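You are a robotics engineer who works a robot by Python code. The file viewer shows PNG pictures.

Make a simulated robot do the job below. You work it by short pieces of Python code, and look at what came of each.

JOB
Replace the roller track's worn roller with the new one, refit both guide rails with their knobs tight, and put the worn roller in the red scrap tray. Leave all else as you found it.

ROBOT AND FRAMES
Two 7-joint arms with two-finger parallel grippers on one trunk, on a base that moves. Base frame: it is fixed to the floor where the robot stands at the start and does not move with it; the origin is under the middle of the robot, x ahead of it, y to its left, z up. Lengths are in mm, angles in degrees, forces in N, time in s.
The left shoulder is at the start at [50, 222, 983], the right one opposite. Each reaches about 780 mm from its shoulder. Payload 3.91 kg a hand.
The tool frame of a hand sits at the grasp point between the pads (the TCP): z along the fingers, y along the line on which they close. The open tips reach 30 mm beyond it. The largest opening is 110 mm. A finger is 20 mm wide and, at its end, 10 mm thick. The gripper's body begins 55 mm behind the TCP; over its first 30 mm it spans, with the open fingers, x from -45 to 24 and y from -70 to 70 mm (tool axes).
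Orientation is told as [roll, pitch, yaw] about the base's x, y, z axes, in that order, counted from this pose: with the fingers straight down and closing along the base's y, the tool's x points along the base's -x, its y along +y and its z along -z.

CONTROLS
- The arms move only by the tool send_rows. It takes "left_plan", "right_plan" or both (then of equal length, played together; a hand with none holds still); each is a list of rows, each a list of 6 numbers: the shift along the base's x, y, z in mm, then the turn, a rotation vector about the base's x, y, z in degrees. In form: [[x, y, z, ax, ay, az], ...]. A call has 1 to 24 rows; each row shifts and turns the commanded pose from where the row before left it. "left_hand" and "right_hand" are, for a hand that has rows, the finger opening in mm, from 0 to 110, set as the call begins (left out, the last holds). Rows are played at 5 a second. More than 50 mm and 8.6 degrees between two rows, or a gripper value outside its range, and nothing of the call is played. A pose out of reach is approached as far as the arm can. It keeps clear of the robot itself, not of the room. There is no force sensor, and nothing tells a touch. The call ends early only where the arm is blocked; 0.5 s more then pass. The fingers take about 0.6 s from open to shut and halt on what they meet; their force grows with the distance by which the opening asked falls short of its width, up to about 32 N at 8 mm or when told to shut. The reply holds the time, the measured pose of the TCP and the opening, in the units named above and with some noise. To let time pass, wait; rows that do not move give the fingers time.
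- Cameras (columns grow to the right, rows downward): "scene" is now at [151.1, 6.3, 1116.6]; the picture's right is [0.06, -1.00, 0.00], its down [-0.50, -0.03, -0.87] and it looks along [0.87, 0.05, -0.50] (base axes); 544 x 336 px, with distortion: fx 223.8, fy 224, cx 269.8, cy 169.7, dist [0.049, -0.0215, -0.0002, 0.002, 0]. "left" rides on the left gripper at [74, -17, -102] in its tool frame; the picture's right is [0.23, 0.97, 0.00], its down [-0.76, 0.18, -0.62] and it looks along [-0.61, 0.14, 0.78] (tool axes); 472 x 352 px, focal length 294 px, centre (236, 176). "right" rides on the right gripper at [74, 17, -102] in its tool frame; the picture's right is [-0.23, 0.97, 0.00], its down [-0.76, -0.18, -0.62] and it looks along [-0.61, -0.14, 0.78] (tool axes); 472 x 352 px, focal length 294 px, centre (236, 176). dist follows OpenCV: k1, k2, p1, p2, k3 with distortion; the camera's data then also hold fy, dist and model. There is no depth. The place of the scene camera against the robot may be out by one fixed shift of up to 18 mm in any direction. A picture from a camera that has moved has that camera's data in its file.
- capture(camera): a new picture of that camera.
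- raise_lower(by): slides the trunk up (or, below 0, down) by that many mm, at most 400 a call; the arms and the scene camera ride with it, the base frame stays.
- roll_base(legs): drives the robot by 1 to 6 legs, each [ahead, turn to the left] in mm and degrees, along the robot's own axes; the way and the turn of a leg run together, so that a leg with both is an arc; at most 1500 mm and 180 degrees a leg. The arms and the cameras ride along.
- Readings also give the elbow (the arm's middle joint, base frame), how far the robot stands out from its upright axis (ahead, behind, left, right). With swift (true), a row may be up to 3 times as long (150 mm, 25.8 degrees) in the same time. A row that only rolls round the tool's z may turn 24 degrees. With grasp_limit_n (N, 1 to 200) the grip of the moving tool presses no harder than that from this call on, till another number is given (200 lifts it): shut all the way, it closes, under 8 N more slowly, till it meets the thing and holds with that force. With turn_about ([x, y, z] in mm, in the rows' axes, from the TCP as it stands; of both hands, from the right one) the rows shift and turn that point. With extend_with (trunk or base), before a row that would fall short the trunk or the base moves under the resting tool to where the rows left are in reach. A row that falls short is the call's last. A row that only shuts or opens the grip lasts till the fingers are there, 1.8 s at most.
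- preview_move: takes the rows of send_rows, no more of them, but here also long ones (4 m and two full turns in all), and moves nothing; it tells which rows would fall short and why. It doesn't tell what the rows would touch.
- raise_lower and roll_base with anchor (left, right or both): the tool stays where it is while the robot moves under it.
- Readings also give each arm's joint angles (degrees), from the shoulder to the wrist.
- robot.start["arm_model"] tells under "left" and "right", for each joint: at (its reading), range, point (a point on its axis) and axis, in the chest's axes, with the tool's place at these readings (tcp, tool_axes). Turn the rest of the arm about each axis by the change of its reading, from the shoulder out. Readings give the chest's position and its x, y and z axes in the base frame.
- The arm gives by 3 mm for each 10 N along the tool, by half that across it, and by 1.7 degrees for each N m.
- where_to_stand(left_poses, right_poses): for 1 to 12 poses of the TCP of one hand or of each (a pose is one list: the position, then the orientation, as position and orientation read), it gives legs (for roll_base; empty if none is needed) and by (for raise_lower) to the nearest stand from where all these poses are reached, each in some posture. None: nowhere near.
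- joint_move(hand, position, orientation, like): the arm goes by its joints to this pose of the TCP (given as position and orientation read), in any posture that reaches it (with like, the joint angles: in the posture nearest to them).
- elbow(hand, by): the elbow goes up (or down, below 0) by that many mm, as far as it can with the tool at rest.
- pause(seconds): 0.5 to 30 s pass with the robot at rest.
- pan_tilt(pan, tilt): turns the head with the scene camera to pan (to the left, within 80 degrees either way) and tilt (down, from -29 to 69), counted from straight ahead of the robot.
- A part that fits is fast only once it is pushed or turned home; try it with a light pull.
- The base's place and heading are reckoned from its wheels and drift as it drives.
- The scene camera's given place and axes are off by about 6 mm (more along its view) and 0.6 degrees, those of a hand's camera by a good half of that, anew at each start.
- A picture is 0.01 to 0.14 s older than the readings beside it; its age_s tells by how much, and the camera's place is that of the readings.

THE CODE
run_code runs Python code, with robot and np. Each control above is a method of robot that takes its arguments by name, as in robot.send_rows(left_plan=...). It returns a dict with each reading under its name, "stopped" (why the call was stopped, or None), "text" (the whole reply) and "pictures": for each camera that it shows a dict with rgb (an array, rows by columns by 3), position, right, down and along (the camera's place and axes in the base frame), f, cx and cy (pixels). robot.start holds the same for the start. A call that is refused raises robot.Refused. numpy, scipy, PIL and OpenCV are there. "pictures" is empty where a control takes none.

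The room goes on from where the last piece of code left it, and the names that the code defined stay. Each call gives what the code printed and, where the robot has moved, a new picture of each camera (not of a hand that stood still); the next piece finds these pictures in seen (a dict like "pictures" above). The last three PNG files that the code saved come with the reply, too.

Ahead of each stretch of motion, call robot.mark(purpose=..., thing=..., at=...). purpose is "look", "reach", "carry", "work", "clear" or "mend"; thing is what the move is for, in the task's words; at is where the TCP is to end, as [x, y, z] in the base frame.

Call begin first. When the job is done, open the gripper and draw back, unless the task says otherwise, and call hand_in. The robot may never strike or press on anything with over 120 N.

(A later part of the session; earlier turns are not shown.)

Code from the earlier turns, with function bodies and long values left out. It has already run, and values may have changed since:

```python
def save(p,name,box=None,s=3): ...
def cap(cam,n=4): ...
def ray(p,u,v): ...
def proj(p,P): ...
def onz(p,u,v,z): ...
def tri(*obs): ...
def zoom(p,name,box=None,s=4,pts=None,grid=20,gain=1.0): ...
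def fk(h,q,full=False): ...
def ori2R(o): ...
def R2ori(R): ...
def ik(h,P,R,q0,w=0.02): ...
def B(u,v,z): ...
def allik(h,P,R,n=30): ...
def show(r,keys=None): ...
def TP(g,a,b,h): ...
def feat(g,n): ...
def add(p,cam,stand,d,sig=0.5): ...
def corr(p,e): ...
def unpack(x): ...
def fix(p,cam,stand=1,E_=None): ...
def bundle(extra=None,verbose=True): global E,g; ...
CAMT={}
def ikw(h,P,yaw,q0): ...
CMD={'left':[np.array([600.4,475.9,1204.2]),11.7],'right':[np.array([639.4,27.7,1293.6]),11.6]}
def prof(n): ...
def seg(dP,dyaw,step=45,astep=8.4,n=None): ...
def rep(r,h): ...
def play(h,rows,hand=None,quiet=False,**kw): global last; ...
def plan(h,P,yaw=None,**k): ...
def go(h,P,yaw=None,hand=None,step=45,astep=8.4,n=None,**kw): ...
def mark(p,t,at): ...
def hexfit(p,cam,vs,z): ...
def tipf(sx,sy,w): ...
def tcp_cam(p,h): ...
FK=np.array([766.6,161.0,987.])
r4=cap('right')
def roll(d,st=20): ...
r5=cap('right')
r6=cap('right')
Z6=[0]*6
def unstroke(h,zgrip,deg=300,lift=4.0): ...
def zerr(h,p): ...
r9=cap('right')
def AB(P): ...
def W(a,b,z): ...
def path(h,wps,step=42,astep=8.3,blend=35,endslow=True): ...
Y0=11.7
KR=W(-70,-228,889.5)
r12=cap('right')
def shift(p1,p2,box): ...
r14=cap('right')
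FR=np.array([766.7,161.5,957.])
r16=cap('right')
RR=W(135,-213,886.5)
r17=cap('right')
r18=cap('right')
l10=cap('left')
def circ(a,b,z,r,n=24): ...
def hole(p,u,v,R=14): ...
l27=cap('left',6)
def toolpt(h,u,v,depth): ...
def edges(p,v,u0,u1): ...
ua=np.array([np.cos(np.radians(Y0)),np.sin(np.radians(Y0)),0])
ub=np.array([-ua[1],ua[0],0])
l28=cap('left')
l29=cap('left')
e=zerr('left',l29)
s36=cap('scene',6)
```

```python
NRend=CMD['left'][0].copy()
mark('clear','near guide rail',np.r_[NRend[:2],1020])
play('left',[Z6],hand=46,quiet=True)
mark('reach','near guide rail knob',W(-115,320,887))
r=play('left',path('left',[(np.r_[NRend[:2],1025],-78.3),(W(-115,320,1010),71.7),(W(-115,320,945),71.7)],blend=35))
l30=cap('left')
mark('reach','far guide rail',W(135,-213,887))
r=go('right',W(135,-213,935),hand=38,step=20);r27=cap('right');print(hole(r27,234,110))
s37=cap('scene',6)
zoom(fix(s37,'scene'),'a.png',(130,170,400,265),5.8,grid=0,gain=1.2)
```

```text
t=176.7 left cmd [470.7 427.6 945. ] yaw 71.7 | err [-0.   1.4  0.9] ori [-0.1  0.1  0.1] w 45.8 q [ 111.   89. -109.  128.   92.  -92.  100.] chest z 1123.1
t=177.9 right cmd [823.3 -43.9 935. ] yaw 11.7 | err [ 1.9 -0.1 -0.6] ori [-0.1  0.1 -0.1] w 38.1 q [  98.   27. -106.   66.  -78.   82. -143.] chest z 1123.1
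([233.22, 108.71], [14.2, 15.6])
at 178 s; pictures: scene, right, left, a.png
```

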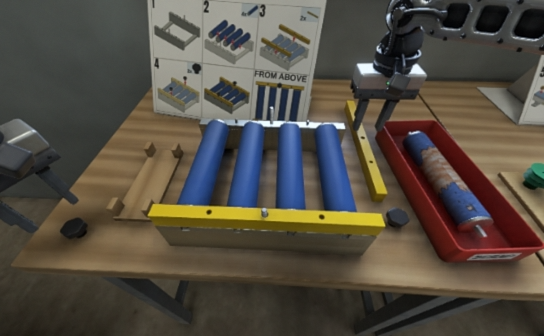

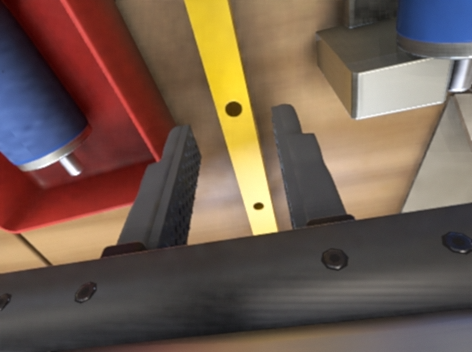

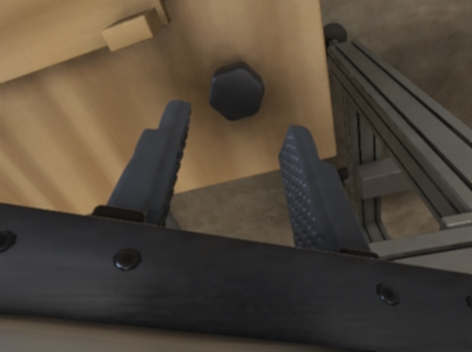

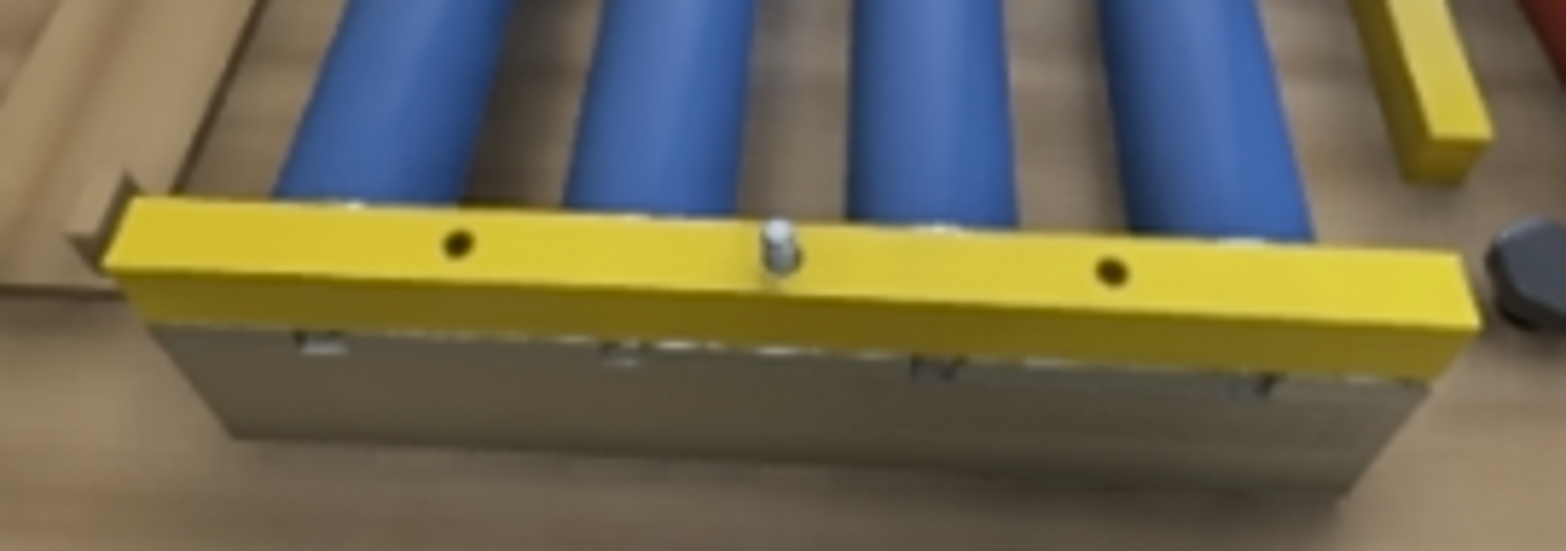

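```python
r=go('right',np.r_[RR[:2],887.0],step=15);r28=cap('right');print(hole(r28,233,157))
r=play('right',[Z6],hand=0);r29=cap('right')
for p in (r16,r17,r18,r29): print(hole(p,233,157))
```

```text
t=179.3 right cmd [823.4 -44.2 887. ] yaw 11.7 | err [0.6 0.8 0.3] ori [-0.2  0.  -0.1] w 38.1 q [  94.   26. -107.   65.  -81.   78. -143.] chest z 1123.1
([232.41, 155.88], [16.4, 21.0])
t=179.9 right cmd [823.4 -44.2 887. ] yaw 11.7 | err [0.6 0.8 0.3] ori [-0.2  0.  -0.1] w 18.5 q [  94.   26. -107.   65.  -81.   78. -143.] chest z 1123.1
([233.14, 156.28], [16.0, 20.7])
([233.11, 156.52], [16.6, 21.1])
([233.09, 156.48], [16.9, 21.6])
([233.18, 155.67], [16.8, 21.3])
at 180 s; pictures: scene, right
```

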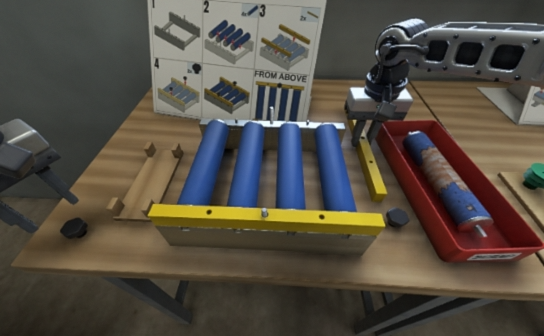

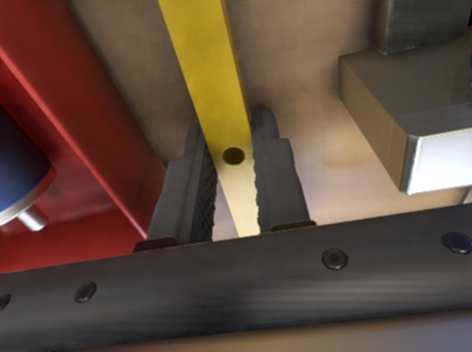

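```python
mark('carry','far guide rail',FR)
r=play('right',path('right',[(W(135,-213,1015),Y0),(np.r_[FR[:2],1020],-78.3),(np.r_[FR[:2],1003],-78.3)],blend=25))
r30=cap('right',6);s38=cap('scene');print(tcp_cam(r30,'right')[0],hole(r30,233,157))
zoom(r30,'a.png',(150,0,280,130),8,grid=10,gain=1.2)
zoom(r14,'b.png',(150,0,280,130),8,grid=10,gain=1.2)
zoom(r16,'c.png',(150,0,280,130),8,grid=10,gain=1.2)
```

```text
t=183.8 right cmd [ 766.7  161.5 1003. ] yaw -78.3 | err [-0.4  0.4 -0.3] ori [ 0.  -0.2  0. ] w 18.9 q [ 104.   -7. -105.   42.  -68.   90.  -43.] chest z 1123.1
[ 764.7  162.9 1002. ] ([233.49, 155.66], [15.9, 20.9])
at 184 s; pictures: scene, right, a.png, b.png, c.png
```

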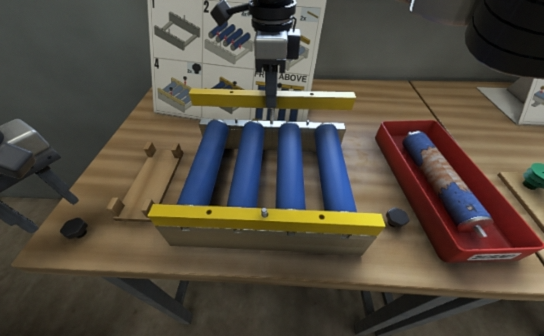

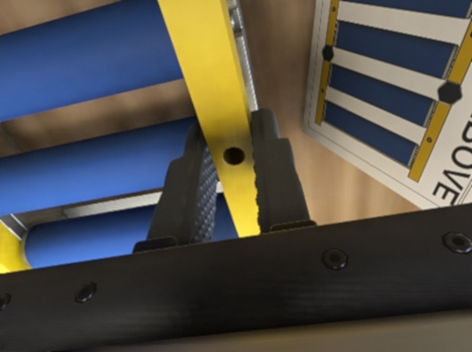

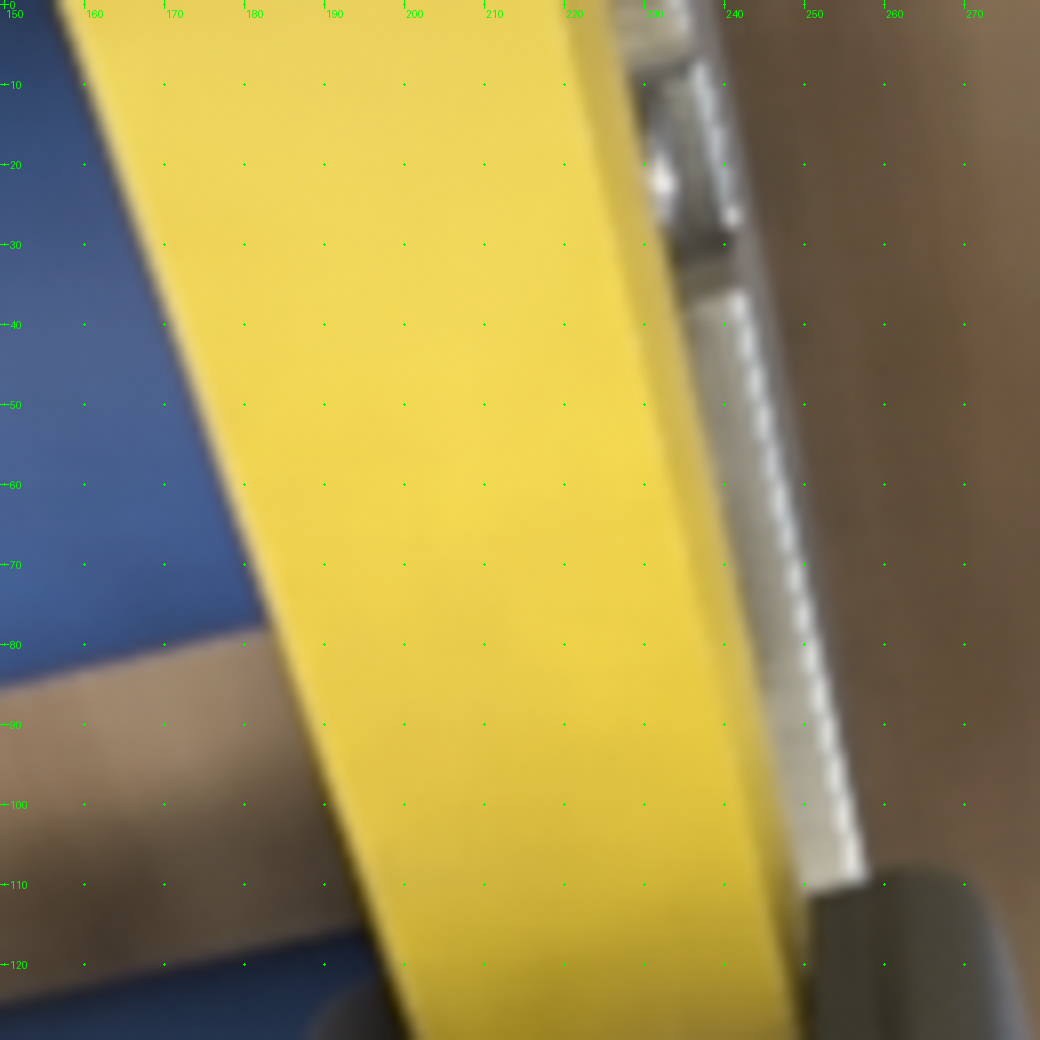

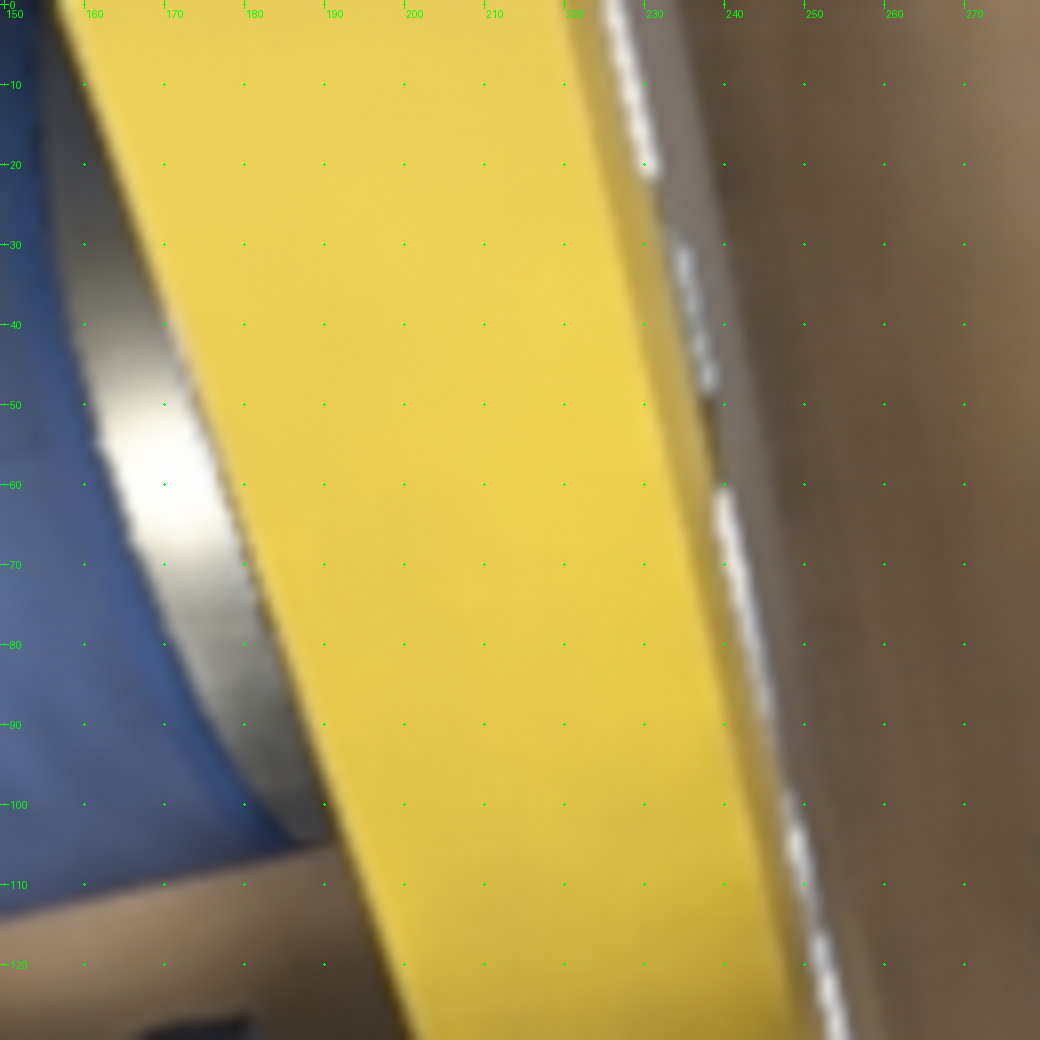

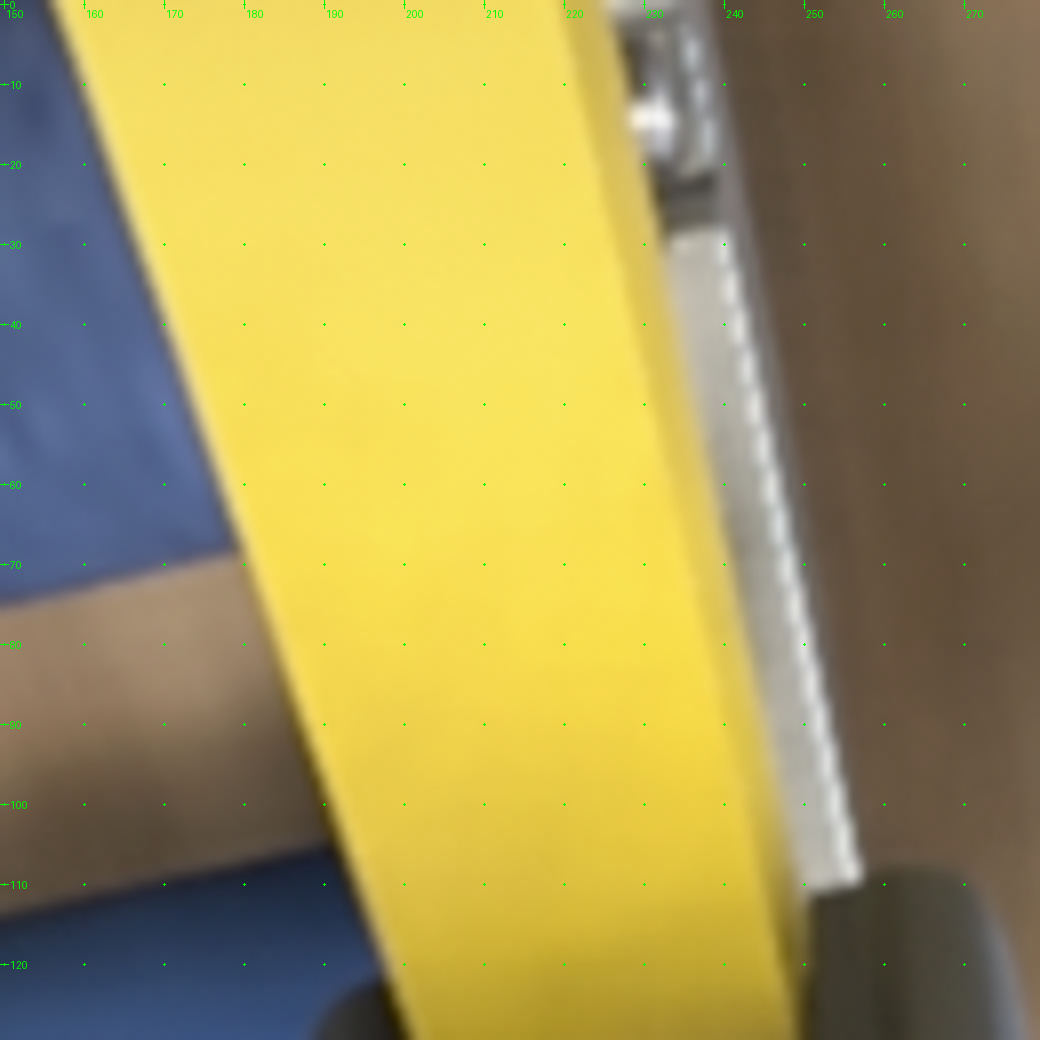

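```python
def peak(p,v,u0,u1):
    a=p['rgb'][v-2:v+3,u0:u1,2].astype(float).mean(0);k=int(np.argmax(a));
    return u0+k+0.5*(a[k-1]-a[k+1])/(a[k-1]-2*a[k]+a[k+1])
for n,p,d in [('now',r30,82),('lift',r16,101),('seated',r14,36)]:
    print(n,[toolpt('right',peak(p,v,int(228+v*.19),int(245+v*.19)),v,d).round(2).tolist() for v in (65,80,104)])
for n,u,v,d in [('now slot',242,35.7,82),('lift slot',239.7,28,101),('seated slot',239.5,60.3,36),('now hole',233.4,155.7,10),('seated hole',233.8,156.8,9.5),('now rail',230,40,10),('seated rail',229.8,40,9.5)]:
    print(n,toolpt('right',u,v,d).round(2).tolist())
```

```text
now [[14.22, 11.39, 82.0], [4.89, 11.4, 82.0], [-11.33, 11.21, 82.0]]
lift [[8.16, 10.22, 101.0], [-2.15, 10.16, 101.0], [-20.13, 10.08, 101.0]]
seated [[29.88, 10.01, 36.0], [22.97, 9.95, 36.0], [10.9, 10.0, 36.0]]
now slot [30.81, 11.64, 82.0]
lift slot [30.99, 10.54, 101.0]
seated slot [31.96, 10.06, 36.0]
now hole [0.65, 0.03, 10.0]
seated hole [0.38, 0.14, 9.5]
now rail [47.11, 9.95, 10.0]
seated rail [47.24, 9.92, 9.5]
at 184 s; pictures: none, as the robot has not moved
```

```python
r=play('right',[list(1.4*ua-1.0*ub+[0,0,-1])+[0,0,0],[0,0,-2.5,0,0,0],[0,0,-2.5,0,0,0],[0,0,-3,0,0,0],[0,0,-3,0,0,0]])
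r31=cap('right');e=zerr('right',r31);print(e,tcp_cam(r31,'right')[0],hole(r31,233,157))
print([toolpt('right',peak(r31,v,int(228+v*.19),int(245+v*.19)),v,70).round(2).tolist() for v in (65,80,104)])
if e<1.5:
    r=play('right',[[0,0,-x,0,0,0] for x in (4,7,7,4,3,3,3,3,3)])
    r32=cap('right');print(zerr('right',r32),tcp_cam(r32,'right')[0])
    s39=cap('scene',6)
    zoom(r32,'a.png',(130,40,340,250),5,grid=10,gain=1.3)
    zoom(fix(s39,'scene'),'b.png',(180,85,370,150),8,grid=0,gain=1.2,pts=[feat(g,n) for n in ['ftFL','ftFR','ftBL','ftBR','fHL','fHR','fmFL','fmFR']])
```

```text
t=185.0 right cmd [768.3 160.8 991. ] yaw -78.3 | err [-0.3  1.4  0.1] ori [ 0.  -0.2  0. ] w 18.9 q [ 103.   -7. -107.   42.  -67.   88.  -44.] chest z 1126.8
0.2892292862783279 [768.  162.4 991.5] ([233.39, 155.63], [15.8, 20.6])
[[18.61, 9.74, 70.0], [9.91, 9.71, 70.0], [-5.23, 9.62, 70.0]]
t=187.0 right cmd [768.3 160.8 954. ] yaw -78.3 | err [0.1 0.8 3.2] ori [ 0.  -0.1 -0.1] w 18.9 q [ 100.   -6. -108.   43.  -69.   84.  -43.] chest z 1126.9
3.011095129832597 [768.8 161.7 956.8]
at 187 s; pictures: scene, right, a.png, b.png
```

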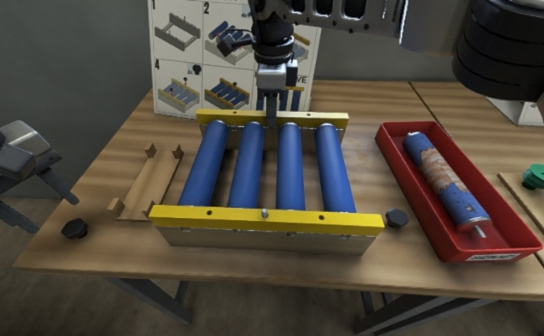

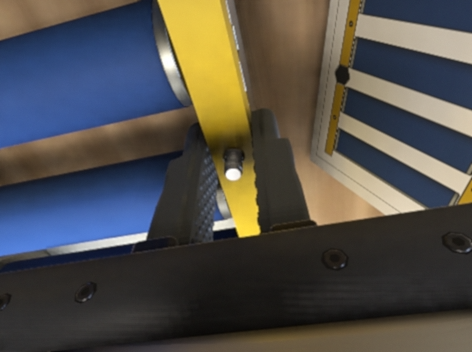

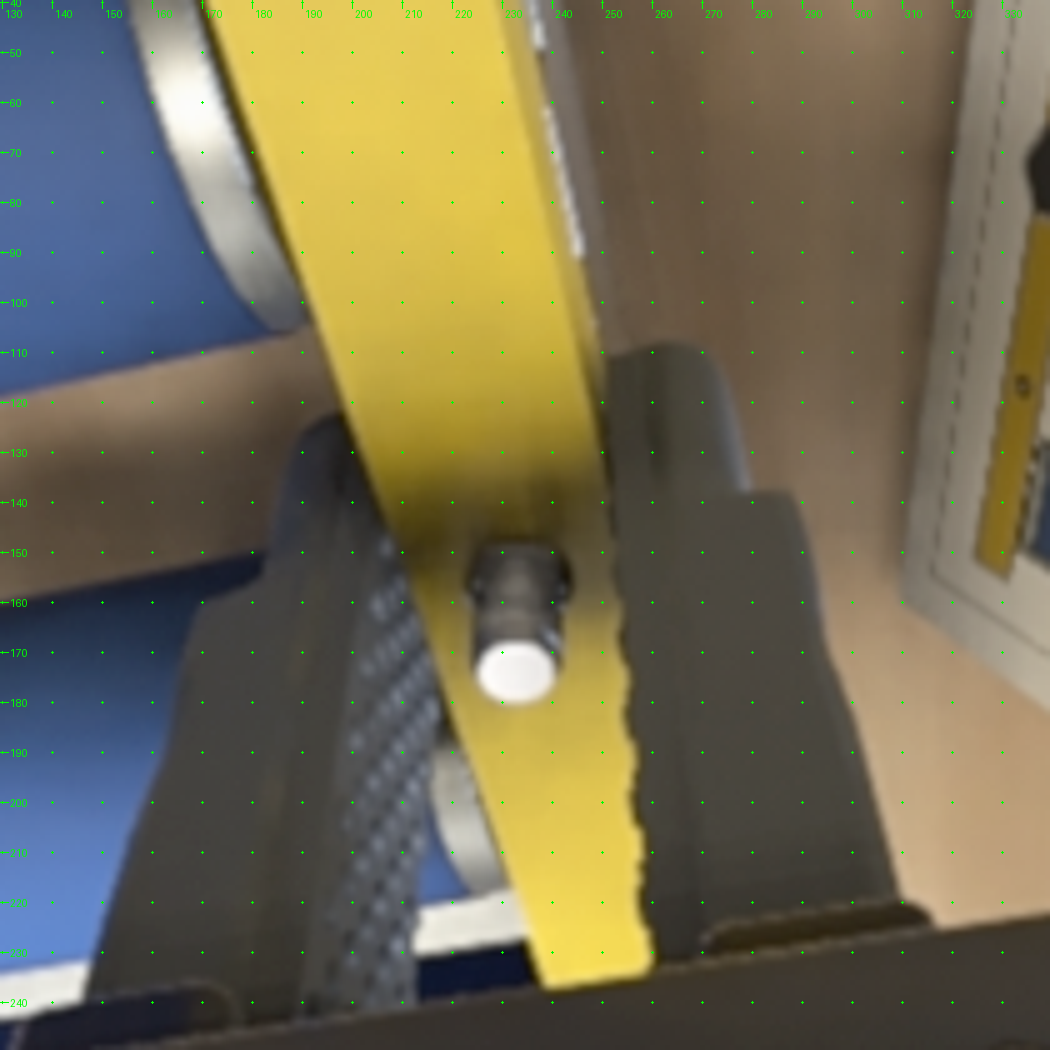

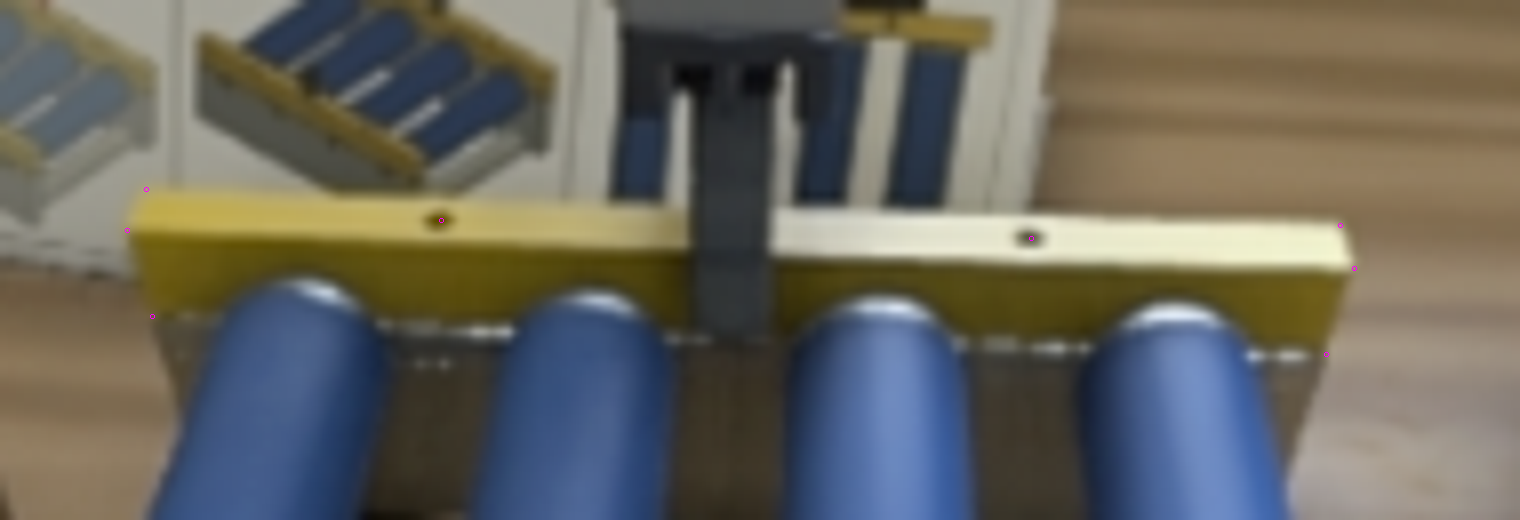

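```python
FRend=CMD['right'][0].copy()
mark('clear','far guide rail',np.r_[FRend[:2],1020])
play('right',[Z6],hand=46,quiet=True)
mark('reach','far guide rail knob',np.r_[KR[:2],888.5])
r=play('right',path('right',[(np.r_[FRend[:2],1025],-78.3),(np.r_[KR[:2],1010],Y0),(np.r_[KR[:2],925],Y0)],blend=40))
r33=cap('right');s40=cap('scene');print(tcp_cam(r33,'right')[0])
zoom(r33,'a.png',(150,40,330,210),5,grid=10,gain=1.4)
print(proj(corr(CAMT['right'],E['right']),[[0,0,925-888.4+14.5]]), proj(corr(CAMT['right'],E['right']),[[0,0,14.5]]))
```

```text
t=191.5 right cmd [ 625.6 -100.2  925. ] yaw 11.7 | err [ 0.9  0.3 -0.2] ori [0.1 0.2 0.1] w 45.8 q [ 105.   55. -109.  125.  -86.   79. -112.] chest z 1124.1
[624.6 -99.1 923.8]
[[234.4 113.9]] [[233.9 151.2]]
at 191 s; pictures: scene, right, a.png
```

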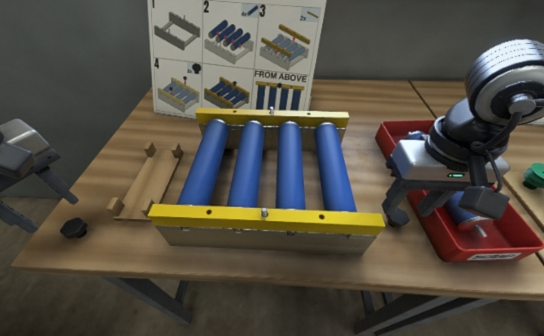

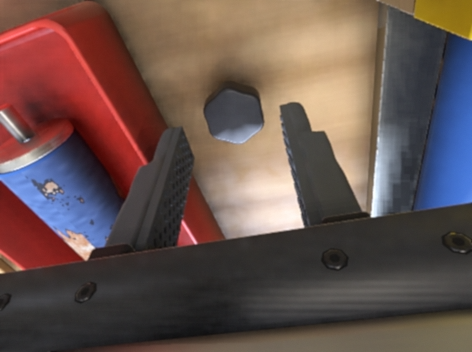

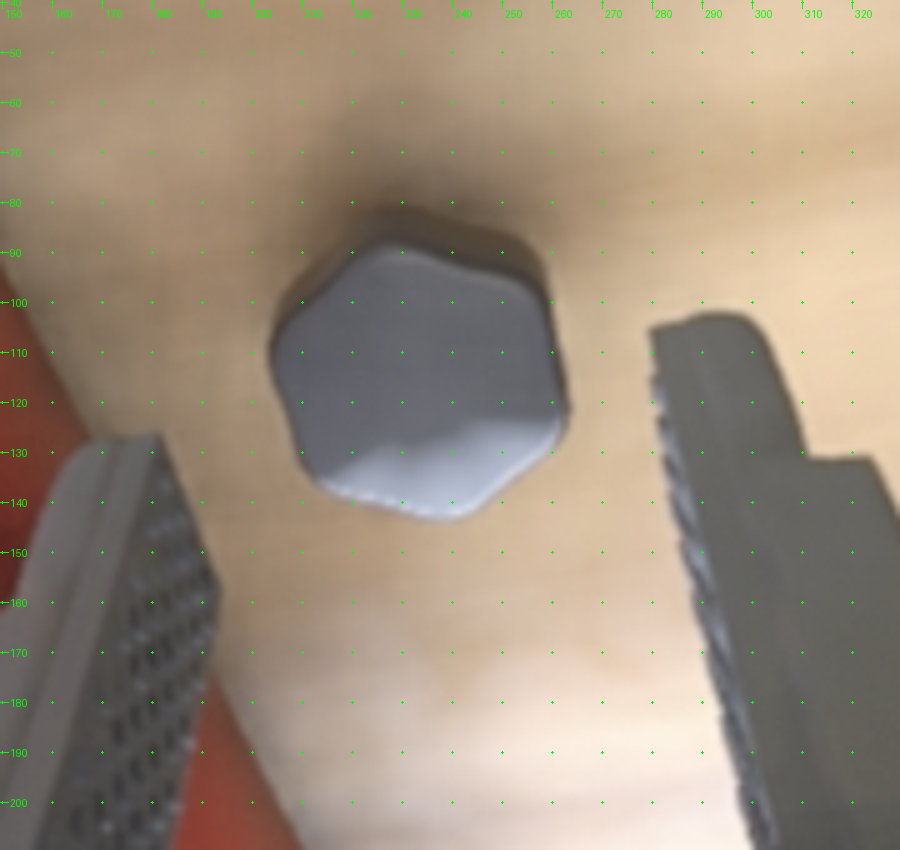

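```python
r=go('right',np.r_[KR[:2],888.7],step=13)
r=play('right',[Z6],hand=0);r34=cap('right');print(shift(r12,r34,(195,105,272,185)))
if 31<r['right_width']<35:
    mark('carry','far guide rail knob',np.r_[FRend[:2],989])
    FK2=np.array([767.6,161.0])
    r=play('right',path('right',[(np.r_[KR[:2],1015],Y0),(np.r_[FK2,1035],31.8),(np.r_[FK2,1022],31.8)],blend=30))
r35=cap('right',6);s41=cap('scene');print(tcp_cam(r35,'right')[0],tcp_cam(r9,'right')[0])
zoom(r35,'a.png',(150,40,330,210),6,grid=10,gain=1.6)
zoom(s41,'b.png',(230,60,320,130),10,grid=10,gain=1.6)
```

```text
t=192.6 right cmd [ 625.6 -100.2  888.7] yaw 11.7 | err [-1.   0.7 -0.1] ori [ 0.1  0.2 -0. ] w 45.8 q [ 100.   54. -112.  124.  -92.   76. -111.] chest z 1124.1
t=193.4 right cmd [ 625.6 -100.2  888.7] yaw 11.7 | err [-1.1  0.7 -0.2] ori [0.1 0.2 0.1] w 33.4 q [ 100.   54. -112.  124.  -92.   76. -111.] chest z 1124.1
([0.09000000357627869, 2.4800000190734863], 0.983)
t=196.7 right cmd [ 767.6  161.  1022. ] yaw 31.8 | err [-0.3  1.4  0. ] ori [ 0.1  0.  -0.1] w 33.4 q [ 103.   -7.  -98.   40.  -74.   94. -154.] chest z 1122.1
[ 767.8  163.7 1021.6] [ 766.5  162.5 1035.1]
at 197 s; pictures: scene, right, a.png, b.png
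```

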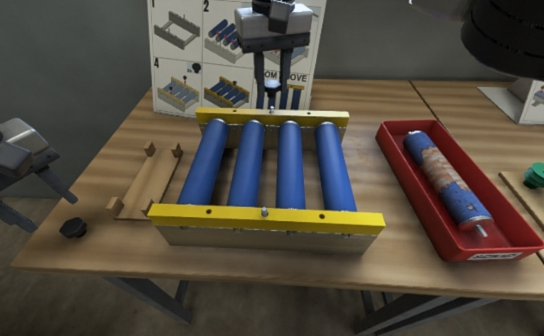

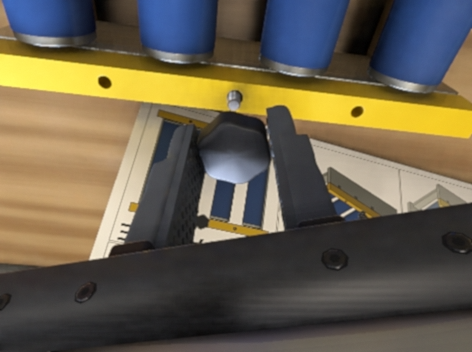

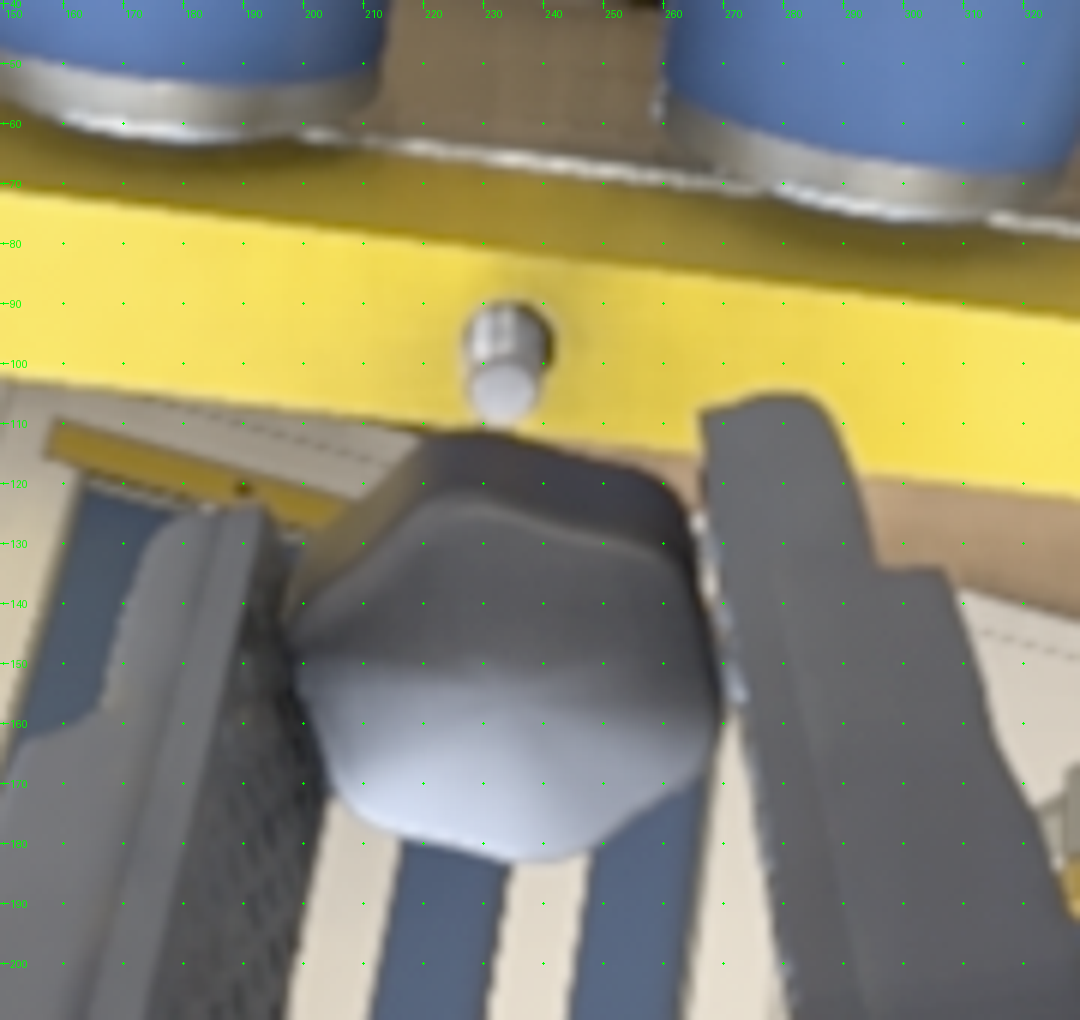

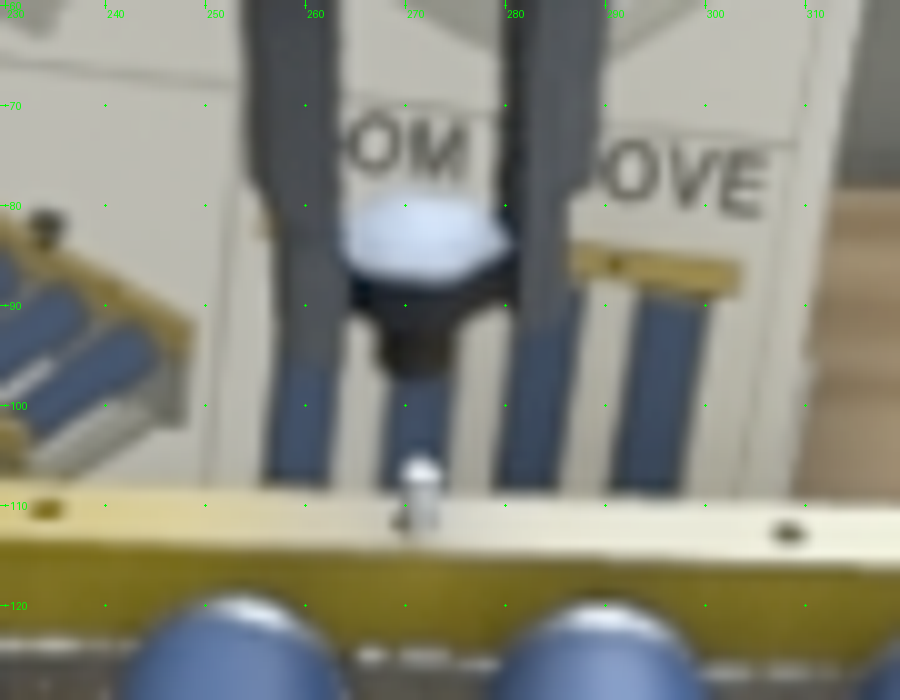

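```python
print(shift(r9,r35,(198,112,270,182)),shift(r4,r9,(198,112,270,182)))
for n,u,v,d in [('knob at first grip',233.2,150,14.5),('knob now',233.3,153,14.5),('stud r9',234.5,96.7,1035.3-961),('stud now',233,104.3,1021.8-961),('hole r9',234.7,88.8,1035.3-947.2),('hole now',234.2,96.6,1021.8-947.2),('stud seated r14',233.4,174.3,956.6-961),('hole r14',233.8,156.8,956.6-947.2),('stud r13',234.6,120.3,999.8-961),('hole r13',234.7,110.7,999.8-947.2)]:
    print(n,toolpt('right',u,v,d).round(2).tolist())
```

```text
([0.09000000357627869, 3.069999933242798], 0.986) ([5.5, -17.049999237060547], 0.592)
knob at first grip [0.68, -0.1, 14.5]
knob now [-0.91, -0.43, 14.5]
stud r9 [-0.14, 0.02, 74.3]
stud now [1.31, -0.45, 60.8]
hole r9 [-0.76, -0.06, 88.1]
hole now [-0.16, -0.17, 74.6]
stud seated r14 [1.58, 0.36, -4.4]
hole r14 [0.45, 0.16, 9.4]
stud r13 [2.52, 0.88, 38.8]
hole r13 [1.12, 0.54, 52.6]
at 197 s; pictures: none, as the robot has not moved
```

```python
def blob(p,u,v,R=12):
    a=p['rgb'][v-R:v+R+1,u-R:u+R+1].astype(float);y=a[...,0]+a[...,1]
    bg=np.median(y);w=np.clip((bg*0.85-y)/(bg*0.3),0,1);yy,xx=np.mgrid[-R:R+1,-R:R+1];w*=(xx**2+yy**2<=R*R)
    return u+(w*xx).sum()/w.sum(),v+(w*yy).sum()/w.sum()
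def axis_from_holes(p,h,uvs,depth):
    A,B_=[toolpt(h,*blob(p,u,v),depth) for u,v in uvs];s=np.linalg.norm(A-B_)
    # fix the depth by the known spacing
    o=corr(CAMT[h],E[h])['position'];k=2*g['a']/s
    return (o+((A+B_)/2-o)*k).round(2).tolist(),round(s,1)
print('r6',axis_from_holes(r6,'right',[(80,106),(377,141)],40.5),shift(r6,r35,(198,112,270,182)))
print('r5',axis_from_holes(r5,'right',[(99,153),(393,91)],39.3),shift(r5,r35,(198,112,270,182)))
print('r9',axis_from_holes(r9,'right',[(111,74),(351,103)],88))
print('now',axis_from_holes(r35,'right',[(104,82),(356,111)],74.6))
```

```text
r6 ([-0.29, 0.24, 40.2], np.float64(156.5)) ([-1.5399999618530273, 3.109999895095825], 0.941)
r5 ([-0.19, 0.37, 39.59], np.float64(155.8)) ([-2.799999952316284, -11.550000190734863], 0.298)
r9 ([-0.64, 0.11, 87.22], np.float64(156.8))
now ([-0.69, -0.08, 75.07], np.float64(155.7))
at 197 s; pictures: none, as the robot has not moved
```

```python
def t2b(yaw,x,y):
    c,s=np.cos(np.radians(yaw)),np.sin(np.radians(yaw));return np.array([-c*x-s*y,-s*x+c*y,0])
d=t2b(31.8,2.2,-0.3)
r=play('right',[list(d+[0,0,-4])+[0,0,0]]+[[0,0,-x,0,0,0] for x in (8,7,4,3,3,3,2.5)])
r36=cap('right');s42=cap('scene');print(zerr('right',r36),tcp_cam(r36,'right')[0],shift(r35,r36,(198,112,270,182)))
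print(axis_from_holes(r36,'right',[(82,104),(376,138)],42))
zoom(r36,'a.png',(150,60,330,230),6,grid=10,gain=1.6)
zoom(s42,'b.png',(230,60,320,130),10,grid=10,gain=1.6)
```

```text
t=198.5 right cmd [765.9 159.6 987.5] yaw 31.8 | err [0.6 0.4 2.5] ori [-0.1 -0.4 -0.2] w 33.4 q [ 100.   -5.  -99.   44.  -76.   90. -151.] chest z 1122.2
1.8736433487474642 [766.3 160.7 988.7] ([1.2999999523162842, -0.05000000074505806], 0.916)
([-1.8, 0.58, 42.39], np.float64(155.7))
at 198 s; pictures: scene, right, a.png, b.png
```

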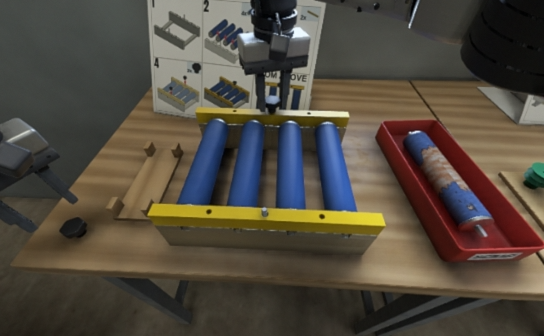

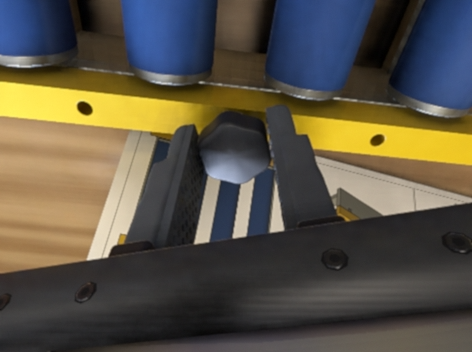

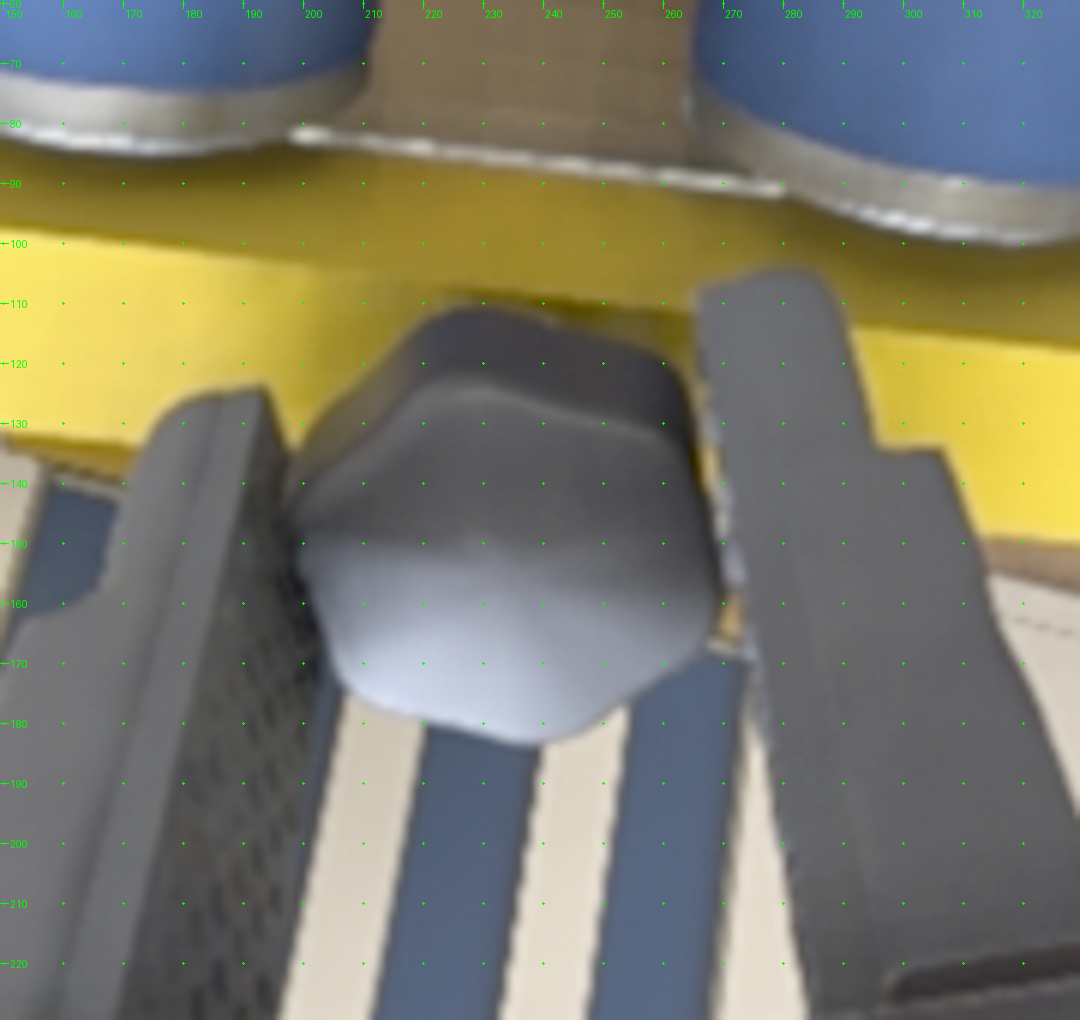

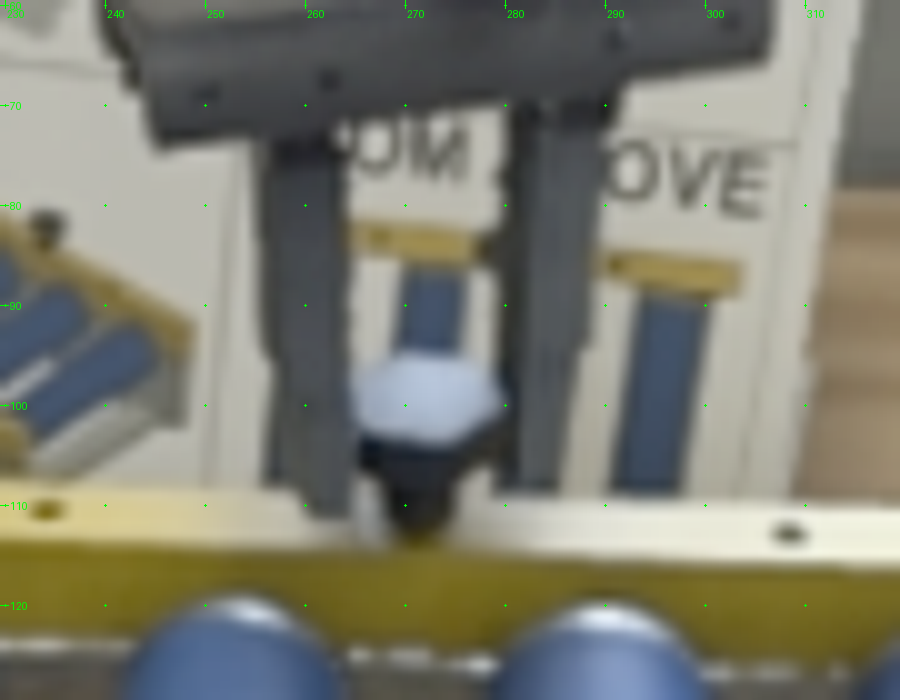

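```python
mark('work','far guide rail knob',np.r_[FK[:2],987])
def eccrows(h,deg,e,dz,astep=8.4):
    n=1
    while abs(deg)*prof(n).max()>astep: n+=1
    y=CMD[h][1]+np.r_[0,np.cumsum(prof(n))]*deg
    return [list(t2b(y[i],*e)-t2b(y[i+1],*e)+[0,0,dz/n])+[0,0,y[i+1]-y[i]] for i in range(n)]
AXR=CMD['right'][0]+t2b(31.8,-1.6,0);print(AXR)
r=play('right',eccrows('right',-300,(-1.6,0),-0.6));TIGHT={'right':300,'left':0}
r37=cap('right');s43=cap('scene');print(zerr('right',r37),tcp_cam(r37,'right')[0])
zoom(r37,'a.png',(150,60,330,230),6,grid=10,gain=1.6)
```

```text
[767.2 160.4 987.5]
t=206.8 right cmd [767.3 158.8 986.9] yaw -268.2 | err [1.7 1.3 2.3] ori [-0.1 -0.1  0.3] w 33.4 q [ 109.   -8. -122.   44.  -51.   82.  143.] chest z 1121.8
1.4709640697599298 [766.9 160.6 987.5]
at 207 s; pictures: scene, right, a.png
```

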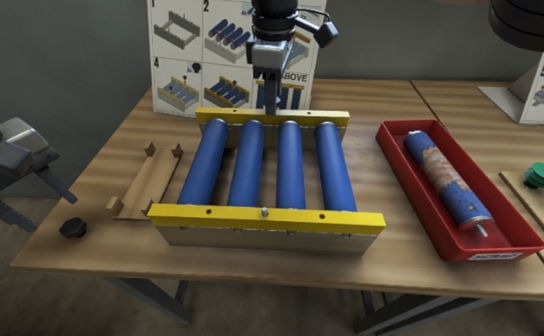

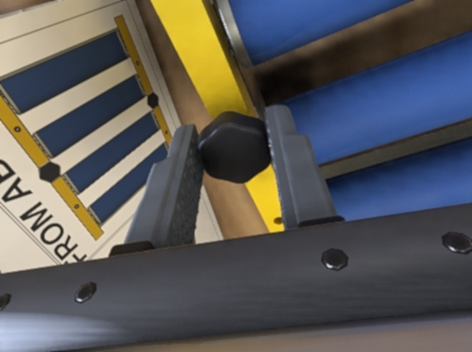

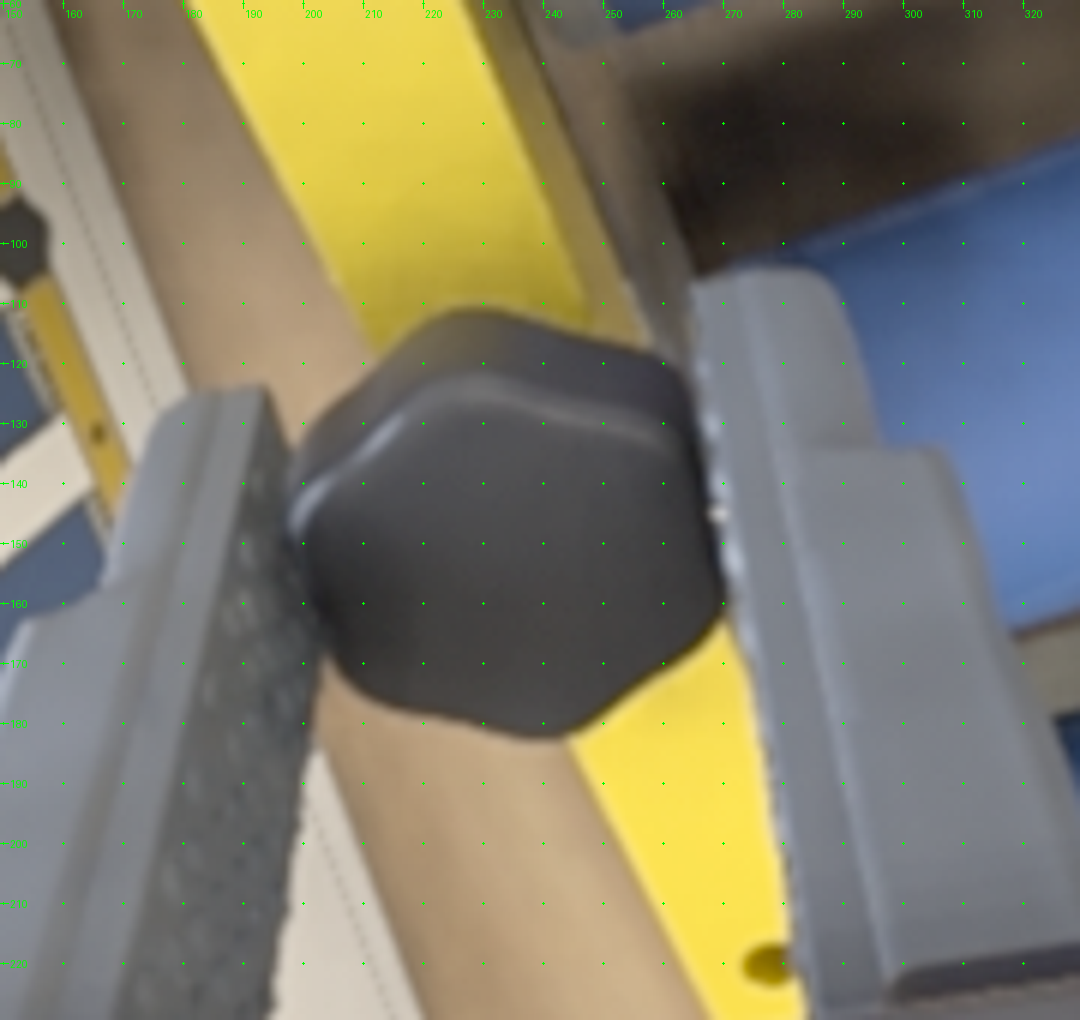

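```python
def regrip(h,xy,z,back=300):
    d=np.r_[xy,z]-CMD[h][0]
    play(h,[Z6,list(d)+[0,0,0]]+roll(back,23.5),hand=46,quiet=True)
def tight(h,rows,push=0,first=False):
    pre=([Z6] if first else [])+([[0,0,-push,0,0,0]] if push else [])
    r=play(h,pre+rows,hand=0 if first else None);TIGHT[h]+=-sum(w[5] for w in rows);return r
AXR2=np.array([766.9,160.7])
regrip('right',AXR2,988.6)
r38=cap('right');print('open',axis_from_holes(r38,'right',[(82,104),(376,138)],42),shift(r36,r38,(205,112,262,182)),shift(r6,r38,(205,112,262,182)))
tight('right',roll(-300,23.5),push=1.5,first=True)
regrip('right',AXR2,987.8)
r39=cap('right');print('open',axis_from_holes(r39,'right',[(82,104),(376,138)],42),shift(r38,r39,(205,112,262,182)),shift(r6,r39,(205,112,262,182)))
s44=cap('scene')
zoom(r38,'a.png',(150,60,330,230),5,grid=10,gain=1.6)
zoom(r39,'b.png',(150,60,330,230),5,grid=10,gain=1.6)
```

```text
open ([-2.14, -0.12, 42.05], np.float64(156.1)) ([-1.6200000047683716, -0.5299999713897705], 0.988) ([-1.559999942779541, 2.1600000858306885], 0.973)
t=215.4 right cmd [766.9 160.7 987.1] yaw -268.2 | err [ 1.9 -1.1  1. ] ori [0.2 0.2 0. ] w 33.3 q [ 108.   -9. -121.   43.  -53.   82.  144.] chest z 1125.2
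open ([-2.19, -0.02, 41.49], np.float64(156.7)) ([0.05000000074505806, -0.47999998927116394], 0.994) ([-1.3899999856948853, 1.6799999475479126], 0.976)
at 220 s; pictures: scene, right, a.png, b.png
```

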